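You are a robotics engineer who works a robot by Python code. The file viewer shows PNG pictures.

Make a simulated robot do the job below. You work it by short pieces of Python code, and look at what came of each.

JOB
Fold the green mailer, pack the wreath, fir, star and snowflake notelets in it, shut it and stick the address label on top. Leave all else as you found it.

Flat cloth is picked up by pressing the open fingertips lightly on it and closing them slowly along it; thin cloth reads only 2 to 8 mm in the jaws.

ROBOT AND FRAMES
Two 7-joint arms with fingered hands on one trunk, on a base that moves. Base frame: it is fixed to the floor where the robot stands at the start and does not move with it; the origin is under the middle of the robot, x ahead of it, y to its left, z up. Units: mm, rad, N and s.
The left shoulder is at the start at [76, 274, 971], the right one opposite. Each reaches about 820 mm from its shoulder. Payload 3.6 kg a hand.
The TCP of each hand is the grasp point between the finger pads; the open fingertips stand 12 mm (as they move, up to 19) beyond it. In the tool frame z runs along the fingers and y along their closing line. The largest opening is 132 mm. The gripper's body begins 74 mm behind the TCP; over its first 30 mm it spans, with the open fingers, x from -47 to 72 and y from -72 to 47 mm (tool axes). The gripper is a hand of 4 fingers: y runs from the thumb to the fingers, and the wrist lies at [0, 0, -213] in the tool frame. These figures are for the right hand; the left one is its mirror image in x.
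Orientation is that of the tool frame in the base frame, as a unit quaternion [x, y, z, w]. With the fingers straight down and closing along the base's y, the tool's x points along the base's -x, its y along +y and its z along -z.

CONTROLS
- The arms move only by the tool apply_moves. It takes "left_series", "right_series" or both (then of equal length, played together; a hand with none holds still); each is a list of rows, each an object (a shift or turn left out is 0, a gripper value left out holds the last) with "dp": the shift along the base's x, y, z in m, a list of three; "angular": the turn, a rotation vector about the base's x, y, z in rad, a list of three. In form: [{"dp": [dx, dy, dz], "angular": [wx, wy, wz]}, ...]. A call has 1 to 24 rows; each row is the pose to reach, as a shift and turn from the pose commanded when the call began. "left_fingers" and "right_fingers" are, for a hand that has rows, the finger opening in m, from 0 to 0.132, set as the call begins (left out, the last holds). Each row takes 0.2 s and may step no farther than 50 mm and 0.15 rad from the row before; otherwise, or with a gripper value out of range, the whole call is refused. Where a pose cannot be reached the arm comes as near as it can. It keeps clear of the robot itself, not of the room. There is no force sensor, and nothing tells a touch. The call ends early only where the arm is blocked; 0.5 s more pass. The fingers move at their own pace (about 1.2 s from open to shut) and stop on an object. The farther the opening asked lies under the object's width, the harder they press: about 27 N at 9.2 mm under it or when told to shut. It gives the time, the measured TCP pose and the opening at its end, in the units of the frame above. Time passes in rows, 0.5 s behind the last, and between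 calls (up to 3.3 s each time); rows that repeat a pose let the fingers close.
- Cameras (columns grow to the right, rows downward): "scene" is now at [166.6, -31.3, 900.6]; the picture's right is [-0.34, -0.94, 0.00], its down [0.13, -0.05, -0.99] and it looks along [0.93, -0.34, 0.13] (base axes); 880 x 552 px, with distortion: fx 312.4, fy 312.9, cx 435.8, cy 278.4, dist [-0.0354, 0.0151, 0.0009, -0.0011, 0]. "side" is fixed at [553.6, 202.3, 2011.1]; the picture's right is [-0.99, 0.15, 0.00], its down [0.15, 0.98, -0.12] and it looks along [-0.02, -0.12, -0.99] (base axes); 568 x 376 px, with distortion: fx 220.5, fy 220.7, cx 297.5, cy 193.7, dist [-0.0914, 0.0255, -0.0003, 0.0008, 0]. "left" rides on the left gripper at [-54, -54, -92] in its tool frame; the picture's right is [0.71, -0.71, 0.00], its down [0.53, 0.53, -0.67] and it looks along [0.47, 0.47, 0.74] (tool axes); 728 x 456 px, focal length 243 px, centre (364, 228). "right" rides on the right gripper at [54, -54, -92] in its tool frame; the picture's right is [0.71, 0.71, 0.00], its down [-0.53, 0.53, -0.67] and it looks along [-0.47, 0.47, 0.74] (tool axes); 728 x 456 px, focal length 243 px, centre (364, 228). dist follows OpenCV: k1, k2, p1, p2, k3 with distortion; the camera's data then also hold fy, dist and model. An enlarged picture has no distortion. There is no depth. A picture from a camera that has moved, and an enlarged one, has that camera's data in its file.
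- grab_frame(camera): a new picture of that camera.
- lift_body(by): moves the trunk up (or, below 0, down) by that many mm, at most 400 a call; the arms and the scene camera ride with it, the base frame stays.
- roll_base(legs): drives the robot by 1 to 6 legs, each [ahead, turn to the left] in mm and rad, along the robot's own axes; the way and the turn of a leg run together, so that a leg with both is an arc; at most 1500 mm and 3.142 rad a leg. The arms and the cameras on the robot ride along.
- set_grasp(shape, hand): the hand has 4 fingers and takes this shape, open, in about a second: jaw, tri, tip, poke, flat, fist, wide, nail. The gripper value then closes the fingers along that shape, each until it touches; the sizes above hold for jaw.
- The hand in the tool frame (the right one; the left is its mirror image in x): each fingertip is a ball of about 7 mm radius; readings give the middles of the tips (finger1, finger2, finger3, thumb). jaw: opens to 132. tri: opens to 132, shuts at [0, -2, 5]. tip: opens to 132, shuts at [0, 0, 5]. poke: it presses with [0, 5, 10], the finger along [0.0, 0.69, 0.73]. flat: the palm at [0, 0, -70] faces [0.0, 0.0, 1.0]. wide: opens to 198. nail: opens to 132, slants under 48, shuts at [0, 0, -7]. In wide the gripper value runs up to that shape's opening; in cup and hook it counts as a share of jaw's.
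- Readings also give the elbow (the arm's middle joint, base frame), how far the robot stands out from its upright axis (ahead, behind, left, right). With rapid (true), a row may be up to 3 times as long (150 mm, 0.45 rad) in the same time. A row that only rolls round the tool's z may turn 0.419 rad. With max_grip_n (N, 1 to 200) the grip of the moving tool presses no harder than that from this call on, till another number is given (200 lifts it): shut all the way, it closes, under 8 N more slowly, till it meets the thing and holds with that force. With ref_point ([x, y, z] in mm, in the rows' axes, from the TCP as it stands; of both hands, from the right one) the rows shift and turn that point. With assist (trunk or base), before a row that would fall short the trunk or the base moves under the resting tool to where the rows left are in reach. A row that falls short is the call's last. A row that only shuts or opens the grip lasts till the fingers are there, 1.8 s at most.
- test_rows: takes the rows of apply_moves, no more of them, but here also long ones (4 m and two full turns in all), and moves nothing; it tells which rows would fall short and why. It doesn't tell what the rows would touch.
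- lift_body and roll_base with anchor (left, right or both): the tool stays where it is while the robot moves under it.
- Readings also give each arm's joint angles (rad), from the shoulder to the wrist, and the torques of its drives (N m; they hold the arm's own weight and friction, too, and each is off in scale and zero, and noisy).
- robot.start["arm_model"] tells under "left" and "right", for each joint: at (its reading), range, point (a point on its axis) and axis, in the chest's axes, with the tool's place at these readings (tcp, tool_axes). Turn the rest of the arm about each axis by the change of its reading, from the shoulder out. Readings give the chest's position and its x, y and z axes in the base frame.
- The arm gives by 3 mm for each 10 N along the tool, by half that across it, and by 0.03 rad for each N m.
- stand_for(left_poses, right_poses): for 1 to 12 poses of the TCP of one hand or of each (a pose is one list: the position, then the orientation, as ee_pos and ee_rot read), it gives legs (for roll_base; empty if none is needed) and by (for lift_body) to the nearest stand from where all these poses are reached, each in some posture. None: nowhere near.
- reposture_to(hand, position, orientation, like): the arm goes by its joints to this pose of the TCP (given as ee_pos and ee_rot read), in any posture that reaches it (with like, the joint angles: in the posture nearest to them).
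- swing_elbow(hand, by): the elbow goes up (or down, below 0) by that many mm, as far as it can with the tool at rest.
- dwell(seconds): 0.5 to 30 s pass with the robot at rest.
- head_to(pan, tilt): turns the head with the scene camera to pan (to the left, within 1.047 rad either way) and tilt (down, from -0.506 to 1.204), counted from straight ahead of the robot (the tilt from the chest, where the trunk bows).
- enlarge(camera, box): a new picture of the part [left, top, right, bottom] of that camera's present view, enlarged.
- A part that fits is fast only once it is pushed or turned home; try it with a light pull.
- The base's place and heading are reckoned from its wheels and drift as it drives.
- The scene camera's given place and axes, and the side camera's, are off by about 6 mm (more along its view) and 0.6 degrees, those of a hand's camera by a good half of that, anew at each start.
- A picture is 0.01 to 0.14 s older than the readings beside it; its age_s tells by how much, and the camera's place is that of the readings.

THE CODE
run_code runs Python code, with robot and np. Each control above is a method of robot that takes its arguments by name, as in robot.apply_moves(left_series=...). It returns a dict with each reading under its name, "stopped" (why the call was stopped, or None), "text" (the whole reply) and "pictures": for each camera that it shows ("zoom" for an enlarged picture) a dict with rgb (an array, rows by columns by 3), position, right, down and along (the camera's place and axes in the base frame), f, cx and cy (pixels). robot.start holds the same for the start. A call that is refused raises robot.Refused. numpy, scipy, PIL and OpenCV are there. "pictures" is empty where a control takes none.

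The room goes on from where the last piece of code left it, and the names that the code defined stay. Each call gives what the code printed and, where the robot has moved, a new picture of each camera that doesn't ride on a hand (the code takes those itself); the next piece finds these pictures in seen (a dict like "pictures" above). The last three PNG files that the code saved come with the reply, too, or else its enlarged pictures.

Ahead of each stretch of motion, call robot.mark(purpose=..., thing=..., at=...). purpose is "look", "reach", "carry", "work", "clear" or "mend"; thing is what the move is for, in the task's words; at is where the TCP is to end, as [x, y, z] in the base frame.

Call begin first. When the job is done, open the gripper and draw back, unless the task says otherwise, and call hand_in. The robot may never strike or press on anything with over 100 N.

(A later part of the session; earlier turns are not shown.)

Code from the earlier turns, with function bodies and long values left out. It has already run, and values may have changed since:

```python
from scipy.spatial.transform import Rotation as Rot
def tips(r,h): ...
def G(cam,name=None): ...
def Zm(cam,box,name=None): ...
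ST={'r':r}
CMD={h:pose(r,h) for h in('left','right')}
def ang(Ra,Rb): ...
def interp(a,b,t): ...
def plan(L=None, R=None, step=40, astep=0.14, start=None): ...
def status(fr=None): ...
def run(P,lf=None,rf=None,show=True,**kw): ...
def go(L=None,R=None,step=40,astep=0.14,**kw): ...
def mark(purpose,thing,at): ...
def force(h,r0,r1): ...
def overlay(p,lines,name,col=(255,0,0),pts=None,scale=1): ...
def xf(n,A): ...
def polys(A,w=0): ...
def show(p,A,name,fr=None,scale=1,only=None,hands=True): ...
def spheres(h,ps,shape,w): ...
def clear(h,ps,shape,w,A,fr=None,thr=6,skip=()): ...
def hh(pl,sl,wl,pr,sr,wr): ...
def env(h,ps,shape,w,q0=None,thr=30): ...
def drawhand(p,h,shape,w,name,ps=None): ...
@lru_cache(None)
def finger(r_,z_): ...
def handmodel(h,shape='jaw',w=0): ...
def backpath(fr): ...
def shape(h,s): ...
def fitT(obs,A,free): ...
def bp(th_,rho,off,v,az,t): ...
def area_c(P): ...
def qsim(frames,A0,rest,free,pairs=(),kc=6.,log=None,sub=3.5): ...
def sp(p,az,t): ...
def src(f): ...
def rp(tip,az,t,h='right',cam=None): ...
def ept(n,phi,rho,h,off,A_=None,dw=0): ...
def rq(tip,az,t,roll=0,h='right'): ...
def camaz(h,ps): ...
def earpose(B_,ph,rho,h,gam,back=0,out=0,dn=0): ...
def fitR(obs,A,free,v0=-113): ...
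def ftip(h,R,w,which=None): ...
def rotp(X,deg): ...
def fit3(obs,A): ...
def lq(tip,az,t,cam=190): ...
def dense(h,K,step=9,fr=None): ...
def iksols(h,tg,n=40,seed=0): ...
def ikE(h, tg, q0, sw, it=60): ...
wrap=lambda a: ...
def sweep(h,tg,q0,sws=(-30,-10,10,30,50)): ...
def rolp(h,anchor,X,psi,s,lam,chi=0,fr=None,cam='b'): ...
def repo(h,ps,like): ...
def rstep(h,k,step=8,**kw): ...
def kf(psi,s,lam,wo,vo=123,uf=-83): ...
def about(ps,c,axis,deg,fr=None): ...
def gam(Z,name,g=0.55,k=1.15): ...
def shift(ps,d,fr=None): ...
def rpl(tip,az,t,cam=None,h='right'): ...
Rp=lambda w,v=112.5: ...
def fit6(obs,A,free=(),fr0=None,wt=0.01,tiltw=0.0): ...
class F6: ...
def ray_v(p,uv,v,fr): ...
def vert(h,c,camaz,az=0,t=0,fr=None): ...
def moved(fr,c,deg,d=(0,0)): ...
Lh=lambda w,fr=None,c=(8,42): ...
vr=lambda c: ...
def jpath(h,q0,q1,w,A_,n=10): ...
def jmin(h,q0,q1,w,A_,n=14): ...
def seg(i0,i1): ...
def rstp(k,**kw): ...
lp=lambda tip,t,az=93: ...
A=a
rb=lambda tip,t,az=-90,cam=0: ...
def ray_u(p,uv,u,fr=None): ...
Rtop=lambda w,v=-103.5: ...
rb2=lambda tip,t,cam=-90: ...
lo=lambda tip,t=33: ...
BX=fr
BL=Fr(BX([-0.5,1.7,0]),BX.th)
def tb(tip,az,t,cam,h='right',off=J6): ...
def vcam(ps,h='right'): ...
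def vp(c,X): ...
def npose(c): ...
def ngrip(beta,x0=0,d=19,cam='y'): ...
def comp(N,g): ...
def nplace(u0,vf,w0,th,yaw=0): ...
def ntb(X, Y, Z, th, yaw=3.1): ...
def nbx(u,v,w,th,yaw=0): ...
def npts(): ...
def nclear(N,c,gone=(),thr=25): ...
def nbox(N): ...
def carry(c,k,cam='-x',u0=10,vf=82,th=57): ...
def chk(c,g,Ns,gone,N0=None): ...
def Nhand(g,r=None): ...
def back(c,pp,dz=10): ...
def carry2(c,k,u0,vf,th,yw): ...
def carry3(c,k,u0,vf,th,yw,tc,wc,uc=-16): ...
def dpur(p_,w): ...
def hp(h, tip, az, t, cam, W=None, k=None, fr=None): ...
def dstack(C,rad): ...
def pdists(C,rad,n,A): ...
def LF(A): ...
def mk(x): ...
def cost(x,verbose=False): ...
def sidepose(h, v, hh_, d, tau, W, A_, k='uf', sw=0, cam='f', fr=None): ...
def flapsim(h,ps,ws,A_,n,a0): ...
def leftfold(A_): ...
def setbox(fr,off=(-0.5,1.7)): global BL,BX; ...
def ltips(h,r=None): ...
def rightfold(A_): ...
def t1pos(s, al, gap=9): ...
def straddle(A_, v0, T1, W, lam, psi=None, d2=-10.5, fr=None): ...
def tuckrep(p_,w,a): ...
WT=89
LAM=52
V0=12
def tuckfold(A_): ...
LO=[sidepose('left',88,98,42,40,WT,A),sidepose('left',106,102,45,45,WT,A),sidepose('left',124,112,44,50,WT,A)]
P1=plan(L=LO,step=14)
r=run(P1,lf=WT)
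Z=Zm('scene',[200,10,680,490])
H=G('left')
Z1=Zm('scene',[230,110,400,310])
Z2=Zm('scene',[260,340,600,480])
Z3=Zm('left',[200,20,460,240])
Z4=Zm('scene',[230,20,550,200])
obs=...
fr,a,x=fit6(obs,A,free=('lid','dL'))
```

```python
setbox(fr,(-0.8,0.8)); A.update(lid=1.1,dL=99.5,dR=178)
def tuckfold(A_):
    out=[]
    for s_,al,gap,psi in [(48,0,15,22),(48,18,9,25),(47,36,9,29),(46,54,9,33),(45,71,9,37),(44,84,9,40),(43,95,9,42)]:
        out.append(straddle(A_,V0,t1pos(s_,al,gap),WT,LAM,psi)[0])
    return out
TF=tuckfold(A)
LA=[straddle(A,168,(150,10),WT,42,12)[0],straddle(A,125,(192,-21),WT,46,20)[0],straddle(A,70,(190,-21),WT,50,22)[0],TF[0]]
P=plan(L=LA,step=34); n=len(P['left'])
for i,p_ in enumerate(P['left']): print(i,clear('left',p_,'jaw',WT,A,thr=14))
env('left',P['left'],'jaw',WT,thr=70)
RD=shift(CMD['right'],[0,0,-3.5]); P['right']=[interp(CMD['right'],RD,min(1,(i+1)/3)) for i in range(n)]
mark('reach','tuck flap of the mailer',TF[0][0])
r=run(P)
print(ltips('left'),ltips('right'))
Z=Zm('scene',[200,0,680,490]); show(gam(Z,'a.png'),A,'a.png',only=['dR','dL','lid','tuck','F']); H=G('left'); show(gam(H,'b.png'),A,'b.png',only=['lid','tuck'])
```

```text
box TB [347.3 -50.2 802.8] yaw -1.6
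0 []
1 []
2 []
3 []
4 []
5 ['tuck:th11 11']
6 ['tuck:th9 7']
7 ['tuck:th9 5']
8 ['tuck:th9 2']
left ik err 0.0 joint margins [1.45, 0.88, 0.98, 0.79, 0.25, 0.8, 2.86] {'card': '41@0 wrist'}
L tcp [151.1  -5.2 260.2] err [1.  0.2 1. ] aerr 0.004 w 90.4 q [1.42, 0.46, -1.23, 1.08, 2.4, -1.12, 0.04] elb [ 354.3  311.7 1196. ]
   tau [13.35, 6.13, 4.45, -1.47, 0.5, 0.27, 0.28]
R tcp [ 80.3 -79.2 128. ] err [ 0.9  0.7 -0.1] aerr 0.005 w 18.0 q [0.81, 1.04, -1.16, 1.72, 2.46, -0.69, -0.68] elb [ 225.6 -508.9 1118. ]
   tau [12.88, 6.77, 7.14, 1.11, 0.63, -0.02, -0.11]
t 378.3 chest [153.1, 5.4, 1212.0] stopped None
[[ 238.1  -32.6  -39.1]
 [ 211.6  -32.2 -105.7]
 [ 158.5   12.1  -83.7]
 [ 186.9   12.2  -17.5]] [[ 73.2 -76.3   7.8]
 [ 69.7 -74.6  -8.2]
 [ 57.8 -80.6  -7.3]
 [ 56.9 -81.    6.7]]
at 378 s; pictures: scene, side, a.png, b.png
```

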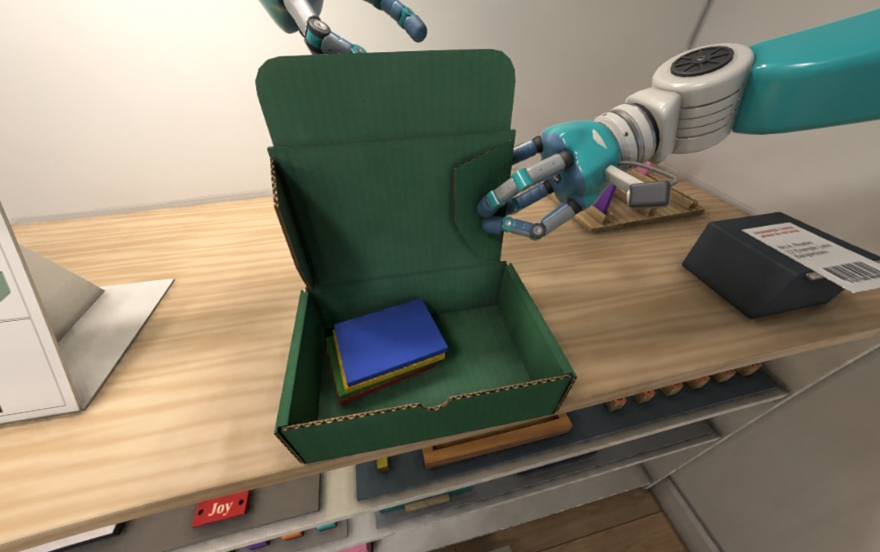

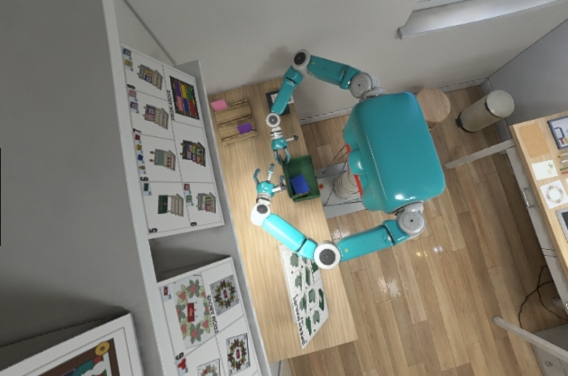

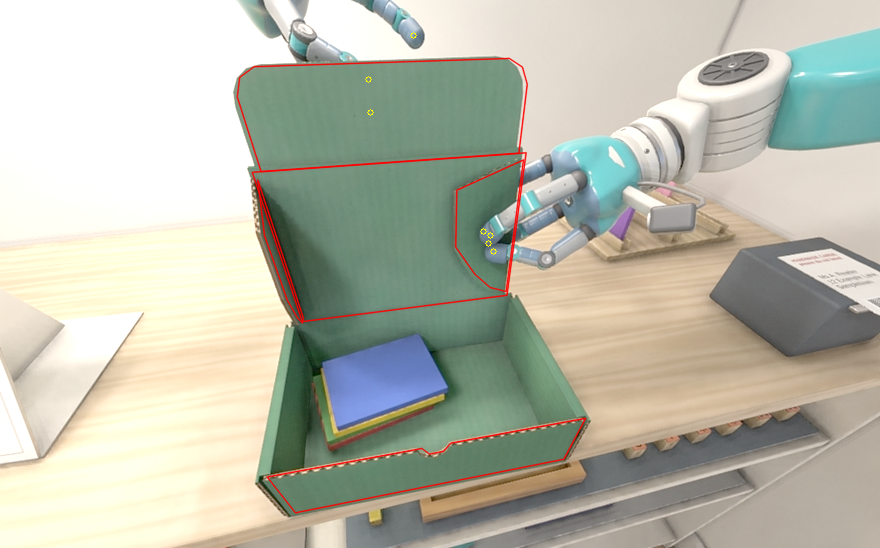

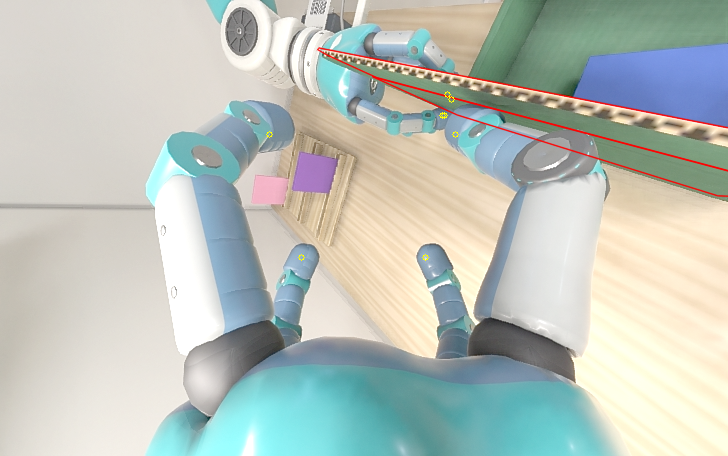

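```python
mark('work','tuck flap of the mailer',TF[-1][0])
r0=ST['r']; r=go(L=TF[1:4],step=20)
print(ltips('left'),ltips('right'),force('left',r0,r))
A['tuck']=54
Z=Zm('scene',[200,0,680,490]); show(gam(Z,'a.png'),A,'a.png',only=['dR','dL','lid','tuck','F']); H=G('left'); show(gam(H,'b.png'),A,'b.png',only=['lid','tuck']); H2=G('right'); show(gam(H2,'c.png'),A,'c.png',only=['lid','tuck','dL'])
```

```text
L tcp [105.7  -4.3 243.2] err [1.8 1.  3.5] aerr 0.009 w 83.1 q [1.36, 0.5, -1.27, 1.22, 2.48, -1.09, 0.16] elb [ 348.3  327.  1179.2]
   tau [10.97, 2.27, 2.19, 0.15, 0.12, -1.05, 0.15]
R tcp [ 77.3 -78.8 128.1] err [-2.1  1.1  0. ] aerr 0.027 w 18.8 q [0.8, 1.04, -1.16, 1.72, 2.45, -0.7, -0.7] elb [ 226.3 -510.6 1119. ]
   tau [15.21, 6.92, 9.47, -0.66, 1.38, 1.06, 0.59]
t 379.6 chest [152.7, 5.5, 1211.6] stopped None
[[222.  -31.6  -2.6]
 [183.3 -31.2 -62.8]
 [135.2  12.8 -30.9]
 [175.6  10.2  22.9]] [[ 74.4 -75.9  12.5]
 [ 70.3 -75.   -4.1]
 [ 57.4 -79.8  -5.6]
 [ 57.3 -79.4   8.5]] [6.4 2.  5.3]
at 380 s; pictures: scene, side, a.png, b.png, c.png
```

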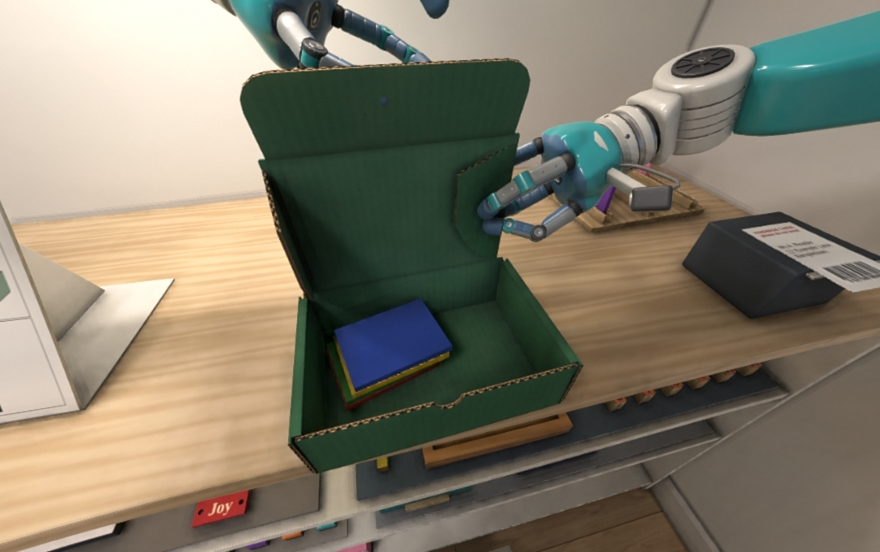

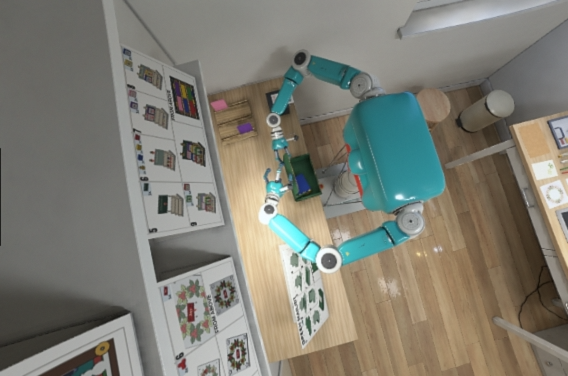

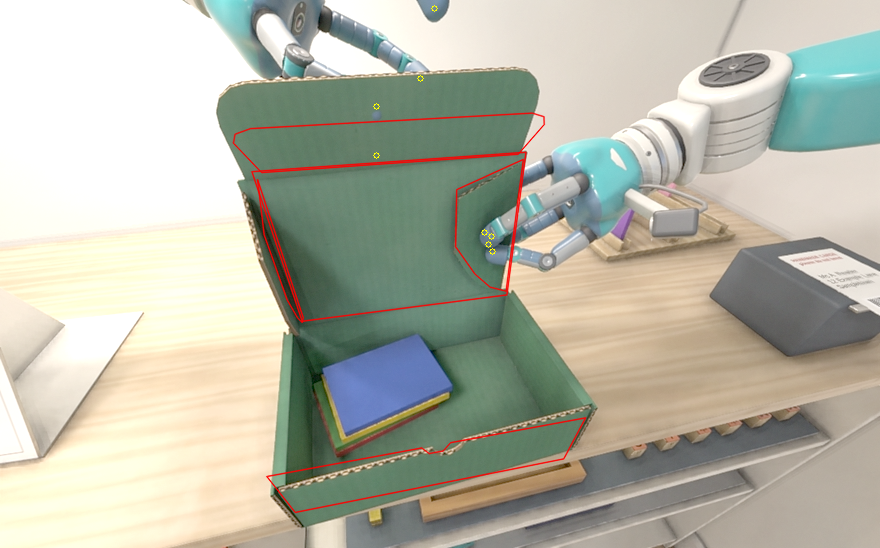

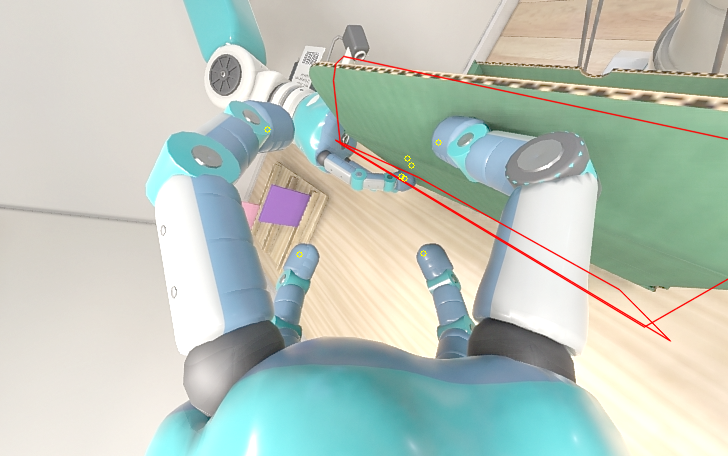

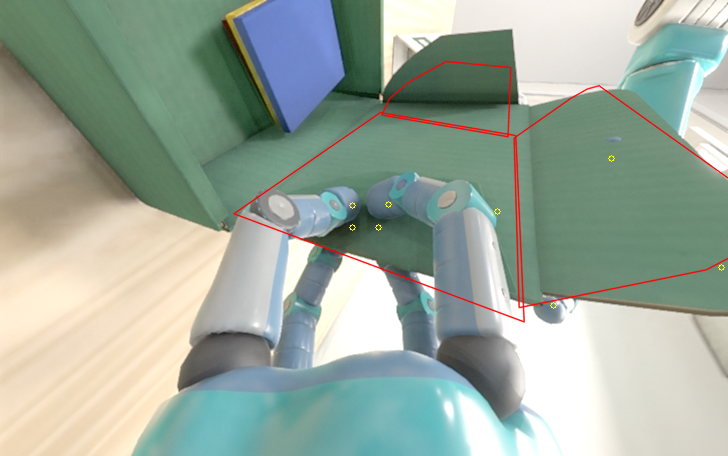

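```python
Z2=Zm('scene',[260,340,600,480]); gam(Z2,'a.png'); Z4=Zm('scene',[230,30,550,230]); gam(Z4,'b.png'); Z5=Zm('right',[340,0,728,340]); gam(Z5,'c.png')
```

```text
at 380 s; pictures: a.png, b.png, c.png
```

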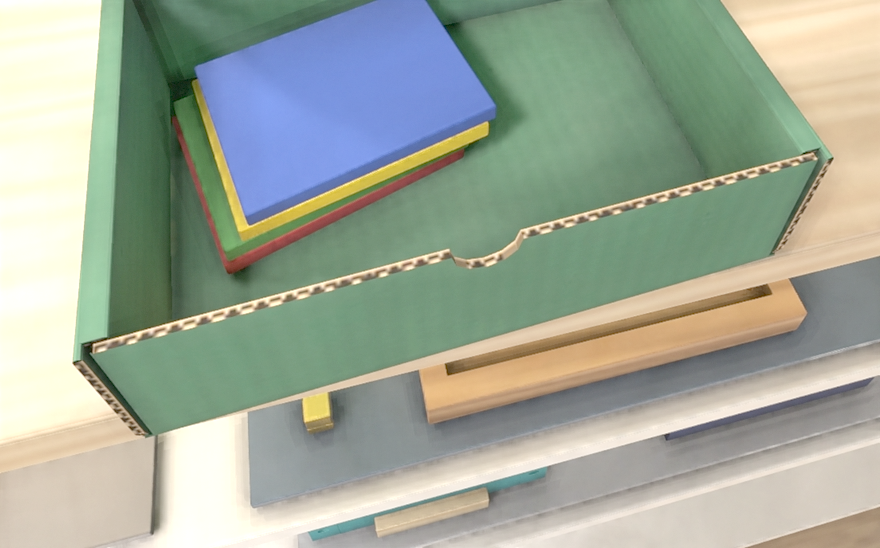

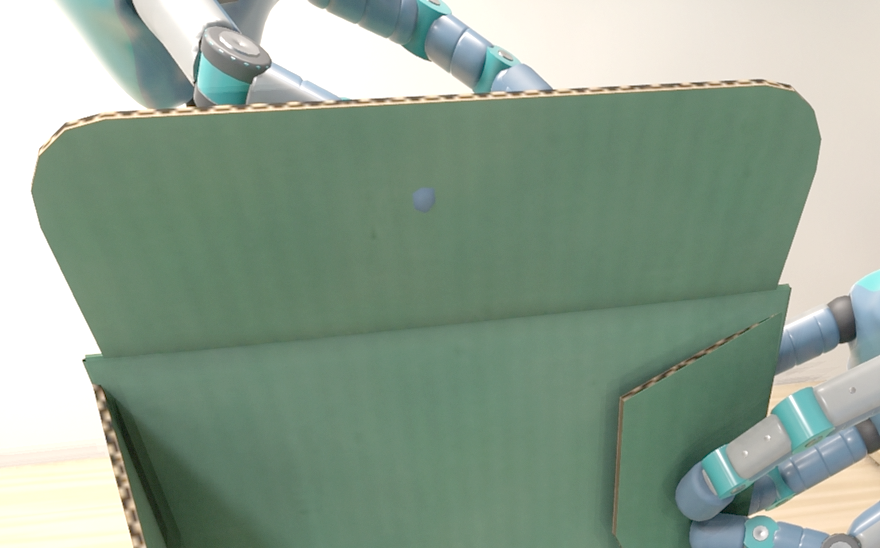

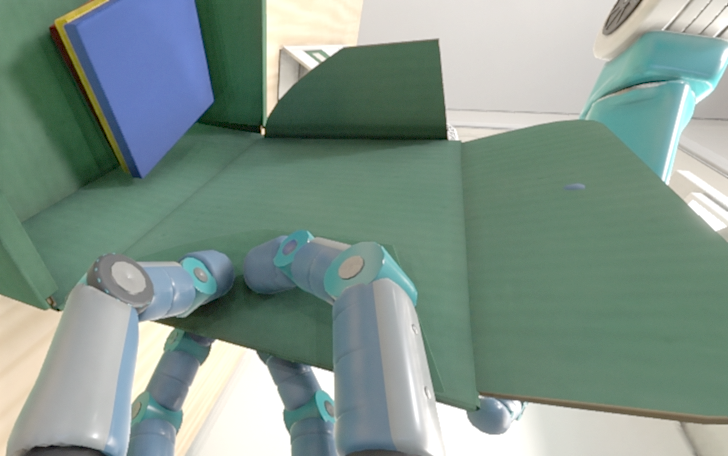

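```python
obs=[(Z2,(449,250),'F',(-136,10,0)),(Z2,(521,229),'F',(-136,-10,0)),(Z2,(93,344),'F',(-136,110,0)),(Z2,(816,153),'F',(-136,-110,0)),
     (Z2,(150,436),'F',(-71.3,110,-3)),(Z2,(772,254),'F',(-71.3,-110,-3)),
     (Z4,(84,360),'lid',(273,104,0)),(Z4,(790,286),'lid',(273,-104,0)),(Z4,(103,120),'tuck',(333,79,0)),(Z4,(764,86),'tuck',(333,-79,0)),
     (Z5,(439,39),'dL',(248,157,0)),(Z5,(345,46),'dL',(197,157,0)),(Z5,(461,141),'lid',(273,102,0)),(Z5,(478,409),'lid',(273,-104,0)),(Z5,(265,137),'lid',(137,102,0)),(Z5,(598,121),'tuck',(325,93,0))]
fr,a,x=fit6(obs,dict(A,tuck=25),free=('lid','tuck','dL','B'))
O_,R_=LF(a); print('left tips in lid frame',(fr.inv(tips(r,'left'))-O_)@R_); print('right',(fr.inv(tips(r,'right'))-O_)@R_); print(r['left_fingertips'])
R,t=xf('tuck',a); print('thumb on tuck',(fr.inv(tips(r,'left'))[3]-t)@R-[273,0,0])
```

```text
shift [-1.4 -2.1  2.6] rot [ 0.9 -0.2  5.3] {'lid': 11.5, 'tuck': 13.7, 'dL': 98.1, 'B': 82.6} res [  2.6  -0.9   0.5   0.1  -0.5   0.8   0.3  -1.4   0.8   0.9  -2.    0.1  -1.5  -0.6   3.1   2.5  -2.5  -4.5   7.3  -1.3   3.6  -0.3   2.    2.6   3.7  -3.4  -2.    1.6   2.8   1.  -12.9  -3.2]
left tips in lid frame [[220.4 -37.3 -28.4]
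 [173.6 -42.2 -82.4]
 [130.1   4.9 -48.3]
 [177.6   7.   -0.7]]
right [[ 76.6 -79.1  11.1]
 [ 70.2 -79.7  -4.8]
 [ 57.2 -84.5  -4. ]
 [ 59.1 -82.8   9.9]]
[[-50.7, 0.1, 5.6], [-0.3, 51.0, 5.1], [50.9, -0.5, 5.5], [0.0, -44.5, 4.7]]
thumb on tuck [ 40.    7.  -10.4]
at 380 s; pictures: none, as the robot has not moved
```

```python
o2=[o for o in obs if o[2]!='tuck']
fr,a,x=fit6(o2,dict(A,tuck=25),free=('lid','dL','B'))
O6=BX.O+BX.R@x[:3]; R6=BX.R@Rot.from_rotvec(np.radians(x[3:6])).as_matrix()
f6=lambda X: O6+np.asarray(X)@R6.T
H=G('left'); H2=G('right')
L_=[f6(polys(dict(a,tuck=t_),w=0)['tuck']) for t_ in (10,20,30)]+[f6(polys(a)['lid'])]
overlay(gam(H2,'a.png'),L_,'a.png',scale=1.5); overlay(gam(H,'b.png'),L_,'b.png',scale=1.5); overlay(gam(Z4,'c.png'),L_,'c.png')
for t_ in (10,15,20,25,30):
    R,t=xf('tuck',dict(a,tuck=t_)); print(t_,((tips(r,'left')[3]-O6)@R6-t)@R-[273,0,0])
```

```text
shift [-1.3 -3.   1.8] rot [-0.1 -0.   4.6] {'lid': 8.6, 'dL': 92.9, 'B': 84.4} res [ 1.3 -0.7 -0.7  0.4 -0.9  0.3  0.5 -0.9  1.6 -0.1 -0.7  0.8 -2.   1.5  1.8  1.3  1.4  0.5  1.9  1.5 -1.2 -0.9 -0.3  0.2 -0.3  0.4]
10 [38.6  8.2 -5.9]
15 [38.1  8.2 -9.2]
20 [ 37.3   8.2 -12.5]
25 [ 36.2   8.2 -15.7]
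30 [ 34.8   8.2 -18.8]
at 380 s; pictures: a.png, b.png, c.png
```

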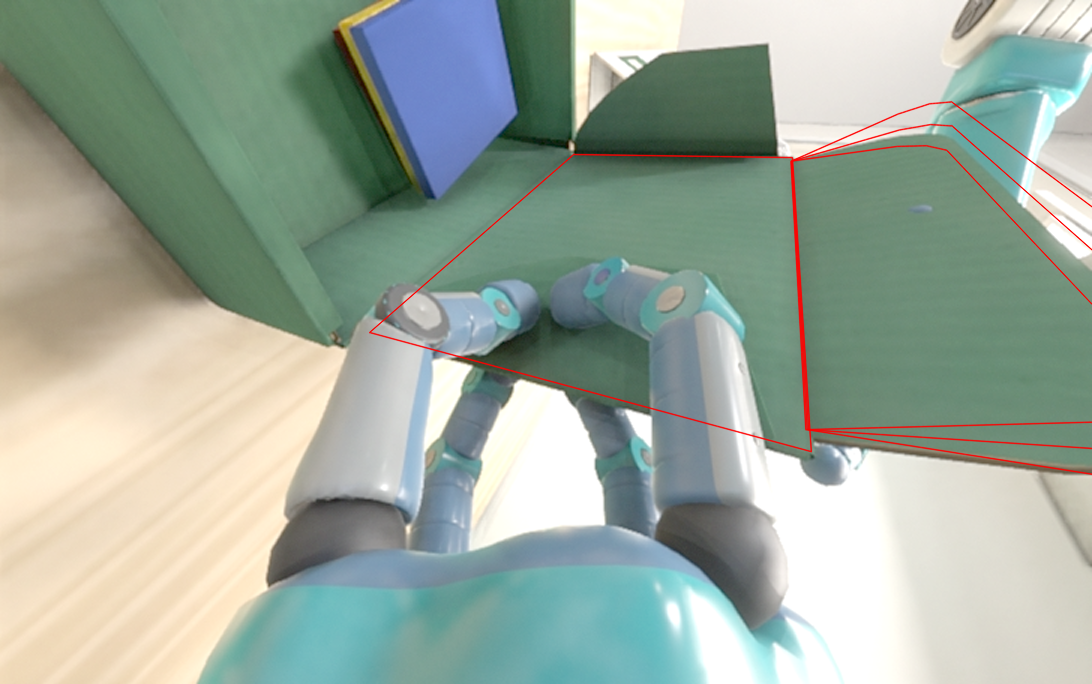

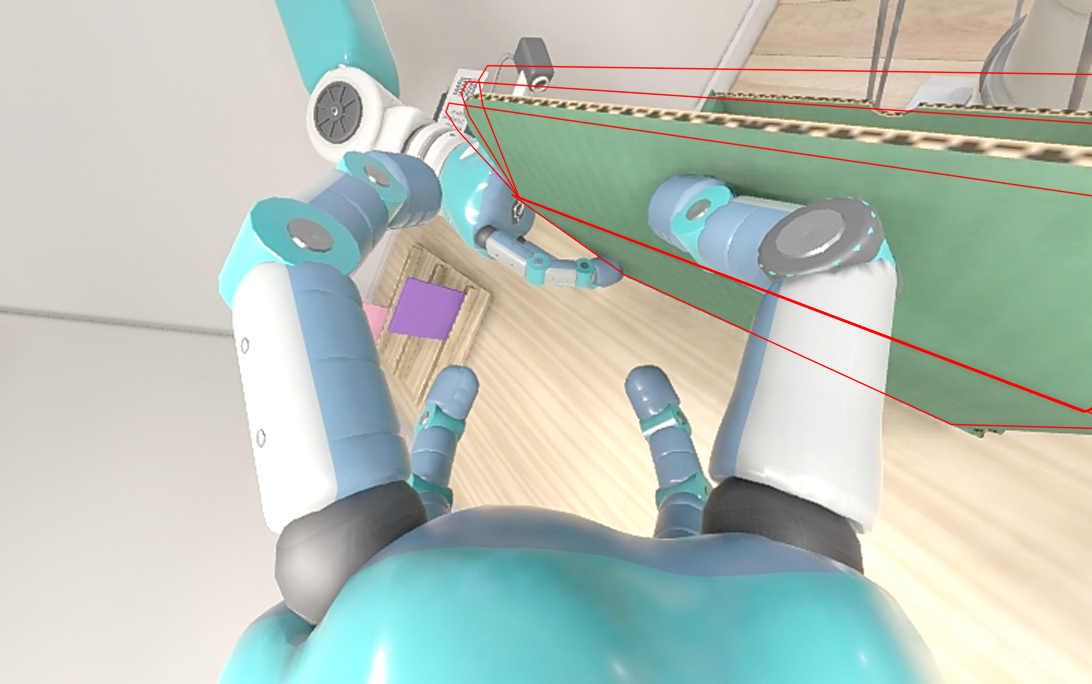

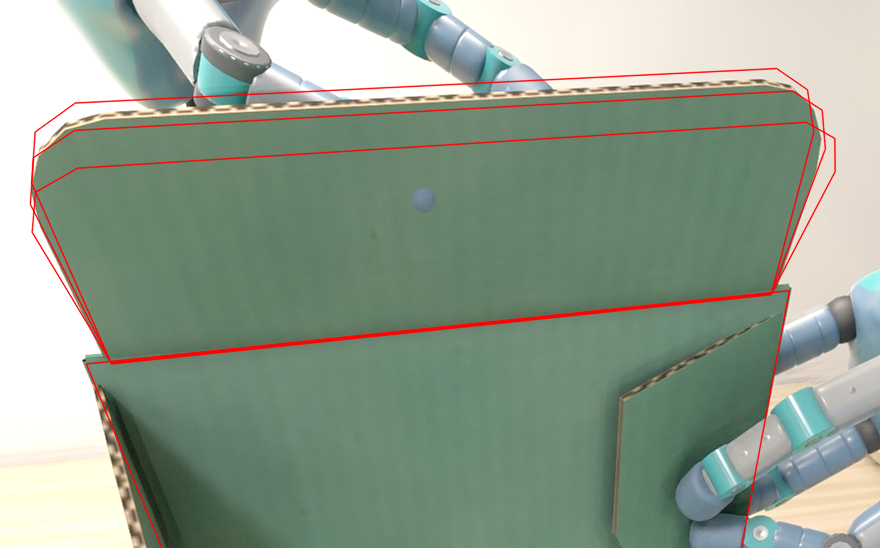

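```python
setbox(fr,(-0.3,0.8)); A.update(lid=8.6,B=84.4,tuck=15,dL=95)
O_,R_=LF(A); C,rad=spheres('left',CMD['left'],'jaw',WT); t1=(BL.inv(C[47])-O_)@R_; print('commanded thumb',t1,'s',np.hypot(t1[0]-136.7,t1[2]+1.5),'al',np.degrees(np.arctan2(t1[2]+1.5,t1[0]-136.7)))
W=[straddle(A,6,t1pos(s_,al,9),WT,LAM,psi)[0] for s_,al,psi in [(38,38,27),(37.5,50,29),(37,62,32)]]
for p_,al in zip(W,(28,40,52)): print(tuckrep(p_,WT,dict(A,tuck=al)),(p_[0]-CMD['left'][0])@BX.R,ang(p_[1],CMD['left'][1]))
P=plan(L=W,step=12); P['right']=[CMD['right']]*len(P['left'])
mark('work','tuck flap of the mailer',W[-1][0])
r=run(P,max_grip_n=22)
print(ltips('left'),ltips('right'),force('left',r0,r),r['left_fingertips'])
A['tuck']=50
Z=Zm('scene',[200,0,680,490]); show(gam(Z,'a.png'),A,'a.png',only=['dR','dL','lid','tuck','F']); H=G('left'); show(gam(H,'b.png'),A,'b.png',only=['lid','tuck']); H2=G('right'); show(gam(H2,'c.png'),A,'c.png',only=['lid','tuck','dL'])
```

```text
box TB [345.9 -53.1 802.8] yaw 3.0
commanded thumb [173.6  10.3   8.4] s 38.22161535256155 al 15.029514500483684
['tuck: th10 -7, th8 -5'] [-6.7 -0.6  8.8] 0.23896989178437283
['tuck: th11 -7, th8 -3'] [-12.6  -0.6   2.4] 0.2064330803245633
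['tuck: th11 -7, th8 -1'] [-17.2  -0.6  -6. ] 0.15950996002892312
L tcp [ 89.5 -11.  236.8] err [2.1 0.3 3.1] aerr 0.006 w 90.3 q [1.35, 0.6, -1.31, 1.49, 2.34, -0.83, 0.26] elb [ 341.4  362.3 1188.7]
   tau [10.24, 3.32, 2.82, 0.04, 0.14, -0.81, 0.14]
R tcp [ 72.7 -81.5 128. ] err [-1.5  1.6 -0.1] aerr 0.028 w 18.8 q [0.8, 1.04, -1.16, 1.72, 2.45, -0.7, -0.7] elb [ 224.7 -510.1 1114.8]
   tau [15.68, 7.13, 8.57, -0.59, 1.43, 0.84, 0.54]
t 381.0 chest [152.9, 5.4, 1211.6] stopped None
[[212.9 -38.3  -5.8]
 [175.2 -38.1 -66.7]
 [126.6   6.1 -35.7]
 [165.4   8.1  29.2]] [[ 75.2 -76.    9. ]
 [ 69.1 -78.2  -6.7]
 [ 56.7 -83.1  -6.7]
 [ 58.6 -82.3   6.6]] [4.4 1.6 5.6] [[-50.7, 0.1, 5.6], [-0.3, 51.0, 5.1], [50.9, -0.5, 5.5], [-0.7, -55.9, 5.0]]
at 381 s; pictures: scene, side, a.png, b.png, c.png
```

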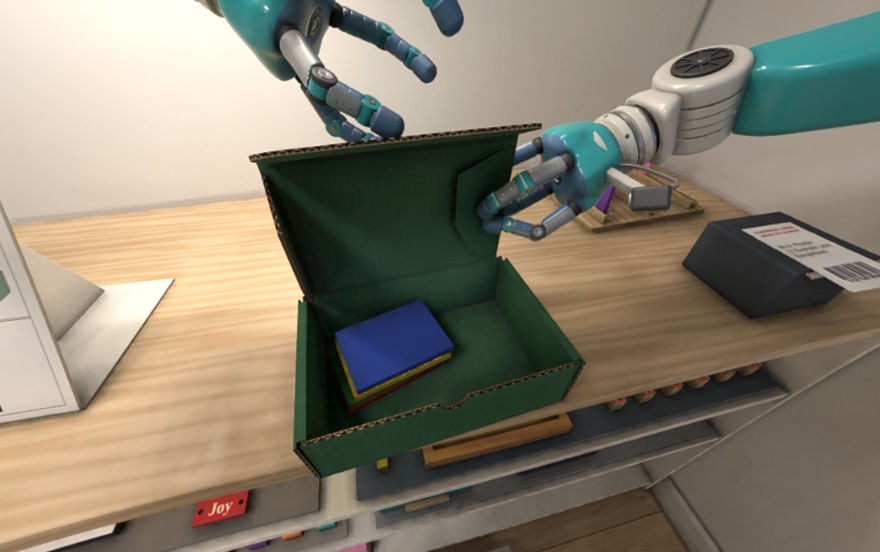

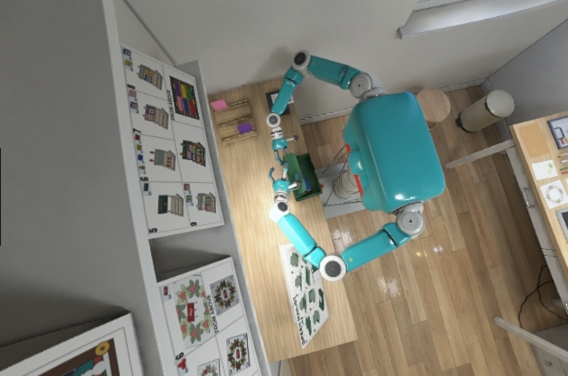

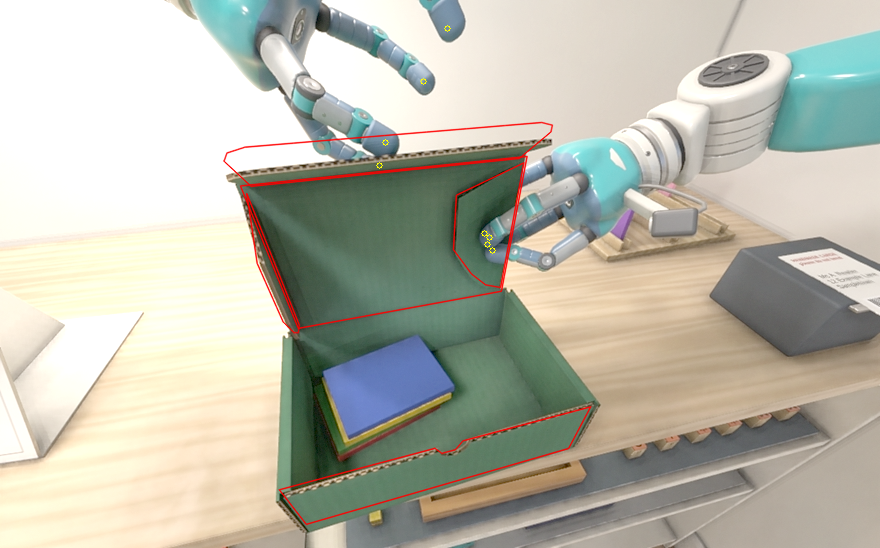

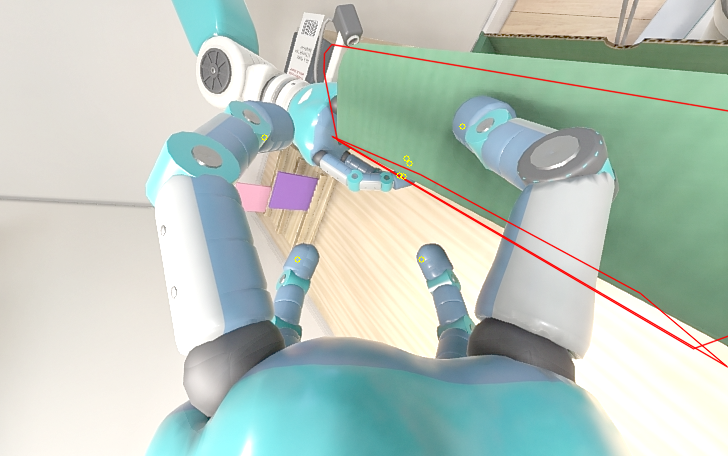

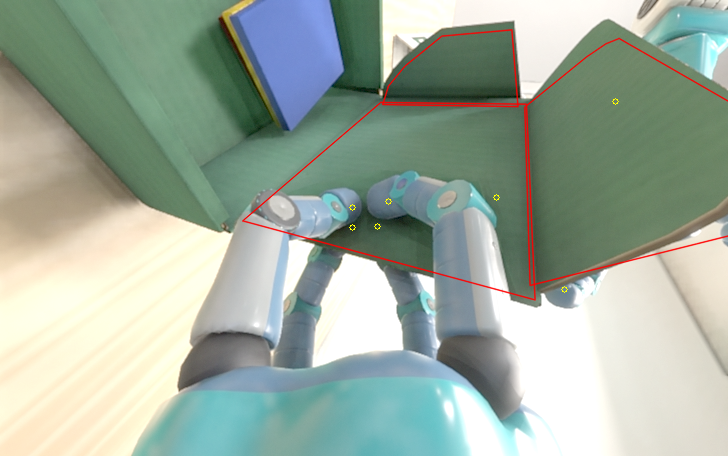

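```python
W=[straddle(A,6,t1pos(s_,al,9),WT,LAM,psi)[0] for s_,al,psi in [(38,76,35),(38.5,89,39),(39,100,43)]]
for p_,al in zip(W,(72,86,98)): print(tuckrep(p_,WT,dict(A,tuck=al)),hh(p_,'jaw',WT,CMD['right'],'jaw',18))
print(clear('right',CMD['right'],'jaw',14,dict(A,tuck=102),thr=30,skip=('lid','dR')))
mark('work','tuck flap of the mailer',W[-1][0])
r=go(L=W,step=12)
print(ltips('left'),ltips('right'),force('left',r0,r),r['left_fingertips'])
A['tuck']=98
Z=Zm('scene',[200,0,680,490]); show(gam(Z,'a.png'),A,'a.png',only=['dR','dL','lid','tuck','F']); H=G('left'); show(gam(H,'b.png'),A,'b.png',only=['lid','tuck']); H2=G('right'); show(gam(H2,'c.png'),A,'c.png',only=['lid','tuck','dL'])
```

```text
['tuck: th11 -3, th8 5'] f211-f25 75
['tuck: th11 -2, th8 6', 'lid: f311 9, f38 17'] f211-f26 65
['tuck: th11 -1, th8 7', 'lid: f311 4, f38 12'] f211-f27 55
['tuck:f14 13']
L tcp [ 78.2 -11.6 203.5] err [-0.  -0.3  2.8] aerr 0.012 w 89.5 q [1.26, 0.54, -1.31, 1.38, 2.45, -0.92, 0.22] elb [ 340.2  350.7 1156.3]
   tau [11.01, 4.45, 3.12, -1.53, -0.27, -0.11, 0.09]
R tcp [ 75.4 -81.6 126.9] err [ 1.1  1.5 -1.2] aerr 0.012 w 18.8 q [0.8, 1.03, -1.16, 1.71, 2.46, -0.7, -0.69] elb [ 228.2 -510.4 1116.9]
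   tau [15.73, 7.0, 8.58, 0.57, 1.18, 0.32, 0.17]
t 382.6 chest [152.8, 5.5, 1212.2] stopped None
[[182.9 -38.8  -1. ]
 [133.9 -38.7 -53.3]
 [ 92.2   5.4 -13.4]
 [142.1   7.5  40. ]] [[ 74.7 -76.6   5.5]
 [ 67.8 -78.4  -9.3]
 [ 55.4 -83.3  -9.2]
 [ 57.4 -82.3   4.1]] [1.5 1.9 5.3] [[-50.7, 0.1, 5.6], [-0.3, 51.0, 5.1], [50.9, -0.5, 5.5], [0.5, -53.4, 4.3]]
at 383 s; pictures: scene, side, a.png, b.png, c.png
```

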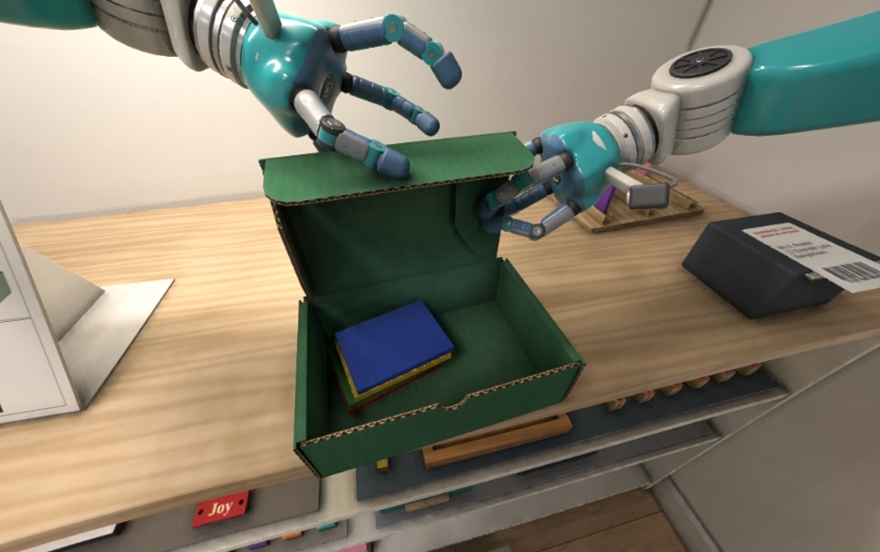

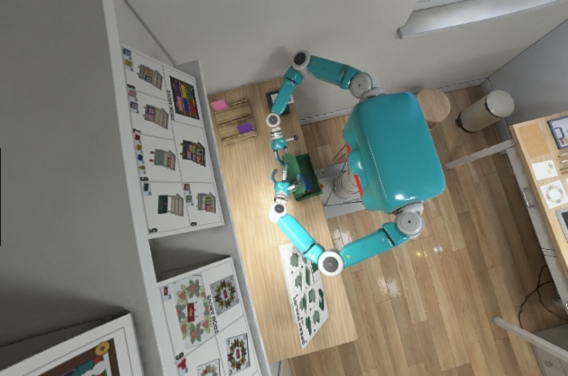

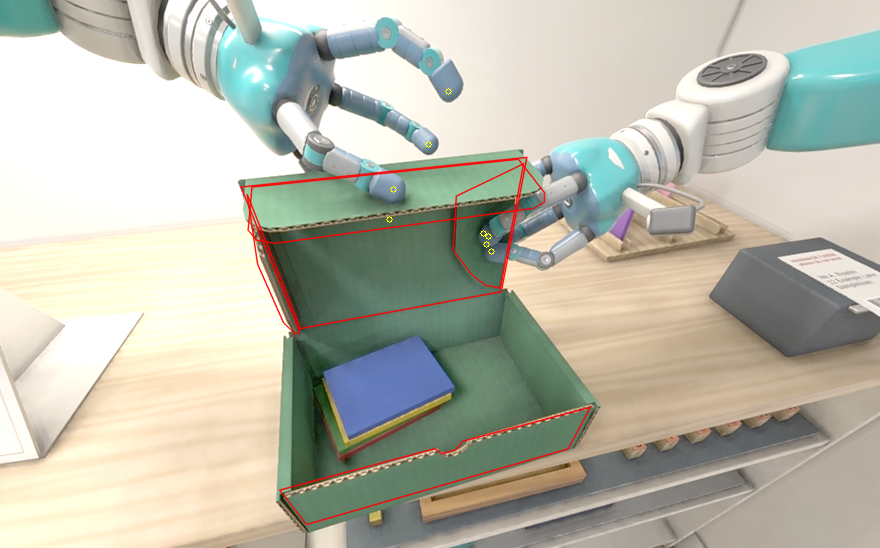

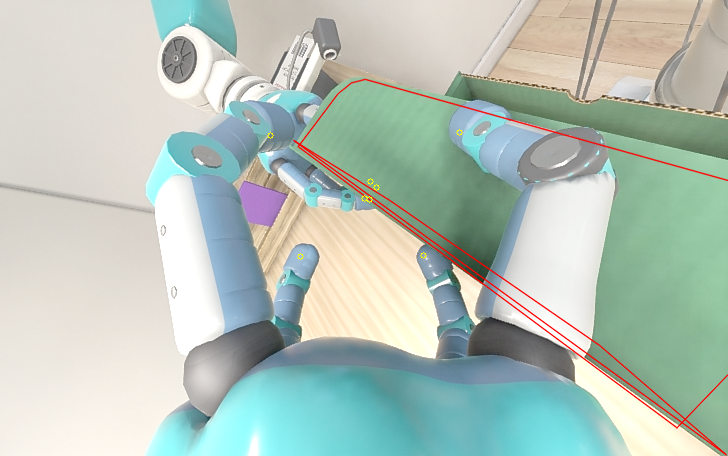

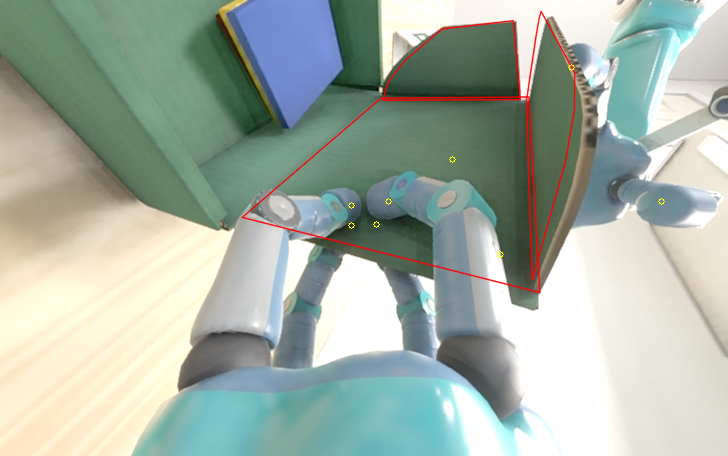

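```python
R0_=CMD['right']; Wr=[shift(R0_,d) for d in ([0,-1,0],[0,-5,-2],[-2,-16,-3],[-4,-34,0],[-4,-58,8])]
for p_,w in zip(Wr,[25,45,66,66,66]): print(clear('right',p_,'jaw',w,dict(A,tuck=96,dR=100),thr=12))
mark('clear','right dust flap of the mailer',Wr[-1][0])
r=run({'right':Wr},rf=66)
print(ltips('left'),force('left',r0,r),r['left_fingertips'])
A.update(tuck=95,dR=102)
Z=Zm('scene',[200,0,680,490]); show(gam(Z,'a.png'),A,'a.png',only=['dR','dL','lid','tuck','F'])
Z2=Zm('scene',[260,340,600,480]); gam(Z2,'b.png'); Z4=Zm('scene',[240,110,560,320]); gam(Z4,'c.png')
```

```text
['lid:f111 2', 'dR:f15 -8']
['lid:f111 9', 'tuck:f15 11', 'dR:th10 -8']
['dR:f17 -7']
['dR:f111 -7']
[]
L tcp [ 76.4 -10.9 203.4] err [-1.8  0.5  2.7] aerr 0.011 w 88.9 q [1.26, 0.54, -1.31, 1.38, 2.45, -0.92, 0.22] elb [ 344.3  347.5 1154.3]
   tau [11.61, 5.13, 3.71, -1.82, -0.31, 0.3, 0.11]
R tcp [  70.7 -141.3  136. ] err [ 0.4 -0.2 -0.1] aerr 0.003 w 67.4 q [0.72, 1.14, -1.06, 1.69, 2.52, -0.83, -0.76] elb [ 198.9 -536.3 1130.4]
   tau [13.55, 7.21, 6.93, 1.13, 0.54, 0.09, -0.02]
t 384.1 chest [152.7, 5.5, 1212.3] stopped None
[[182.9 -38.    0.9]
 [133.9 -38.  -51.4]
 [ 92.2   6.2 -11.6]
 [141.9   6.3  40. ]] [-0.2  2.2  4.5] [[-50.7, 0.1, 5.6], [-0.3, 51.0, 5.1], [50.9, -0.5, 5.5], [0.0, -50.9, 5.2]]
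at 384 s; pictures: scene, side, a.png, b.png, c.png
```

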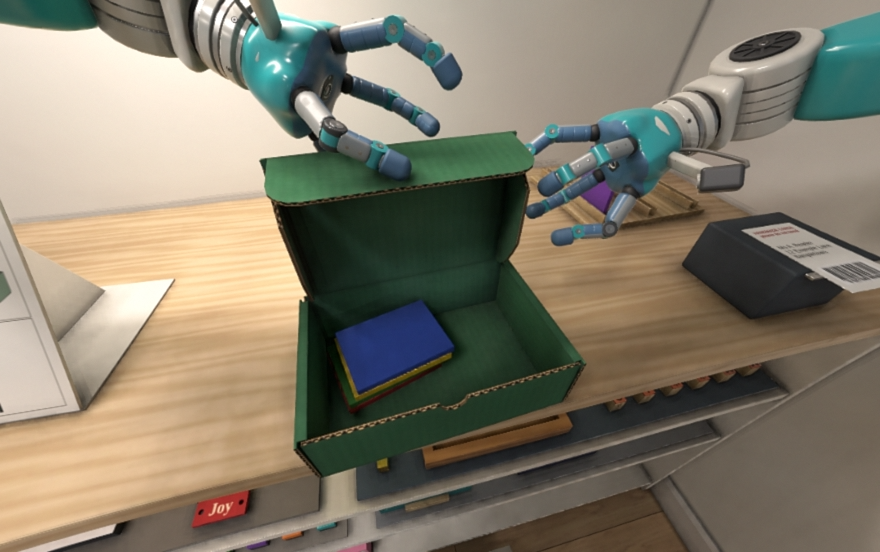

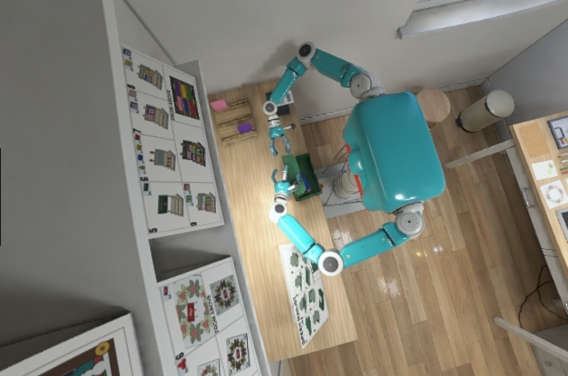

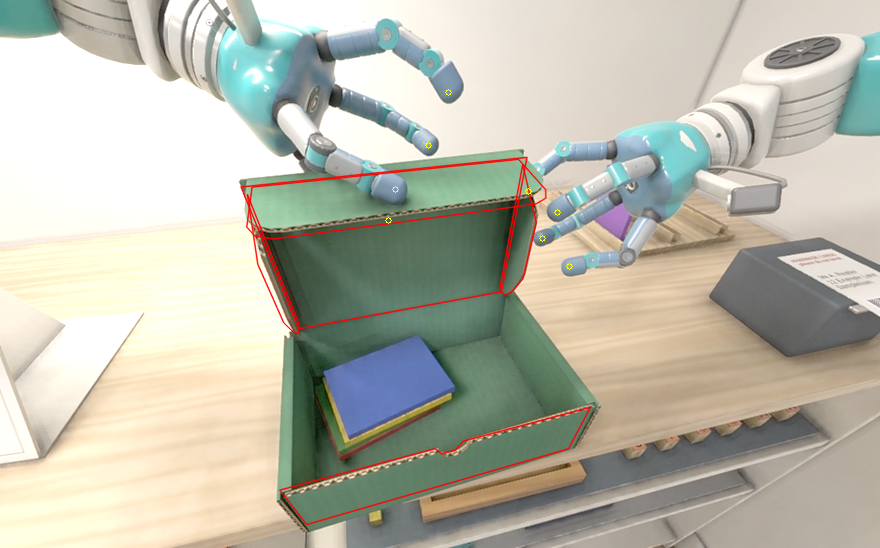

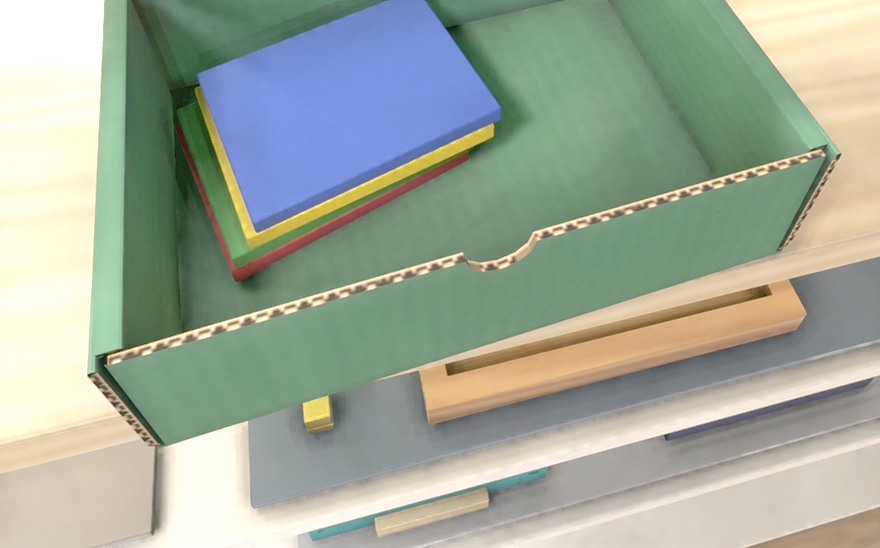

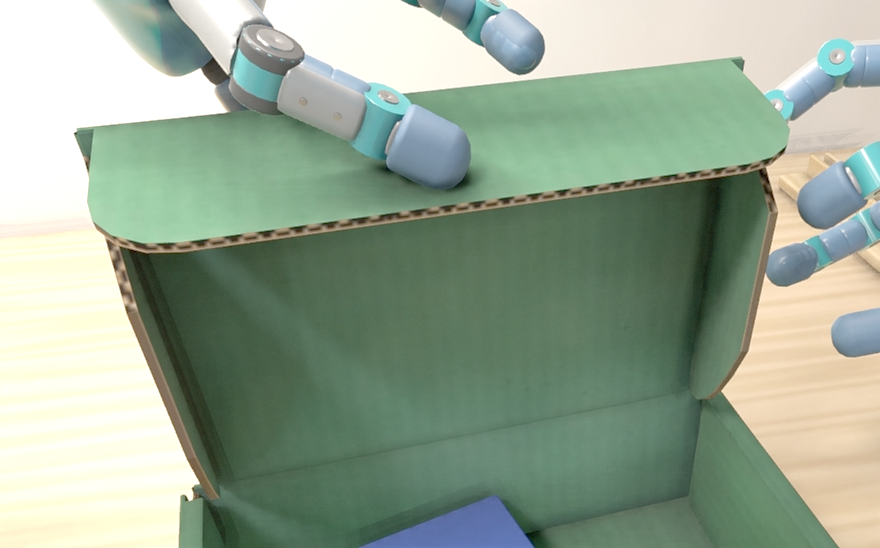

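```python
Z5=Zm('right',[260,20,600,280]); gam(Z5,'a.png')
obs=[(Z2,(463,253),'F',(-136,10,0)),(Z2,(535,231),'F',(-136,-10,0)),(Z2,(108,355),'F',(-136,110,0)),(Z2,(823,148),'F',(-136,-110,0)),
     (Z2,(162,444),'F',(-71.3,110,-3)),(Z2,(779,251),'F',(-71.3,-110,-3)),
     (Z4,(76,131),'lid',(274,104,-1)),(Z4,(744,60),'lid',(274,-104,-1)),
     (Z4,(136,310),'dL',(248,157,0)),(Z4,(184,421),'dL',(197,157,0)),(Z4,(769,211),'dR',(248,-157,0)),(Z4,(740,352),'dR',(197,-157,0))]
fr,a,x=fit6(obs,A,free=('lid','dL','dR','B'))
O6=BX.O+BX.R@x[:3]; R6=BX.R@Rot.from_rotvec(np.radians(x[3:6])).as_matrix()
f6=lambda X: O6+np.asarray(X)@R6.T
L_=[f6(polys(dict(a,tuck=t_),w=-3)['tuck']) for t_ in (85,90,95)]+[f6(polys(a,w=-3)[k]) for k in('lid','dR','dL')]
overlay(gam(Z5,'b.png'),L_,'b.png'); overlay(gam(Z4,'c.png'),L_,'c.png')
```

```text
shift [-1.3 -1.5  3.4] rot [ 0.4 -0.6  1. ] {'lid': 24.1, 'dL': 95.8, 'dR': 97.6, 'B': 69.9} res [ 1.3 -0.7 -0.8  0.4 -1.8 -0.4  1.1  0.4  0.3 -0.5 -1.4  0.8  1.  -2.1 -0.8  0.  -0.5 -1.2  1.9  6.2  0.6  1.1 -0.9 -4.1]
at 384 s; pictures: a.png, b.png, c.png
```

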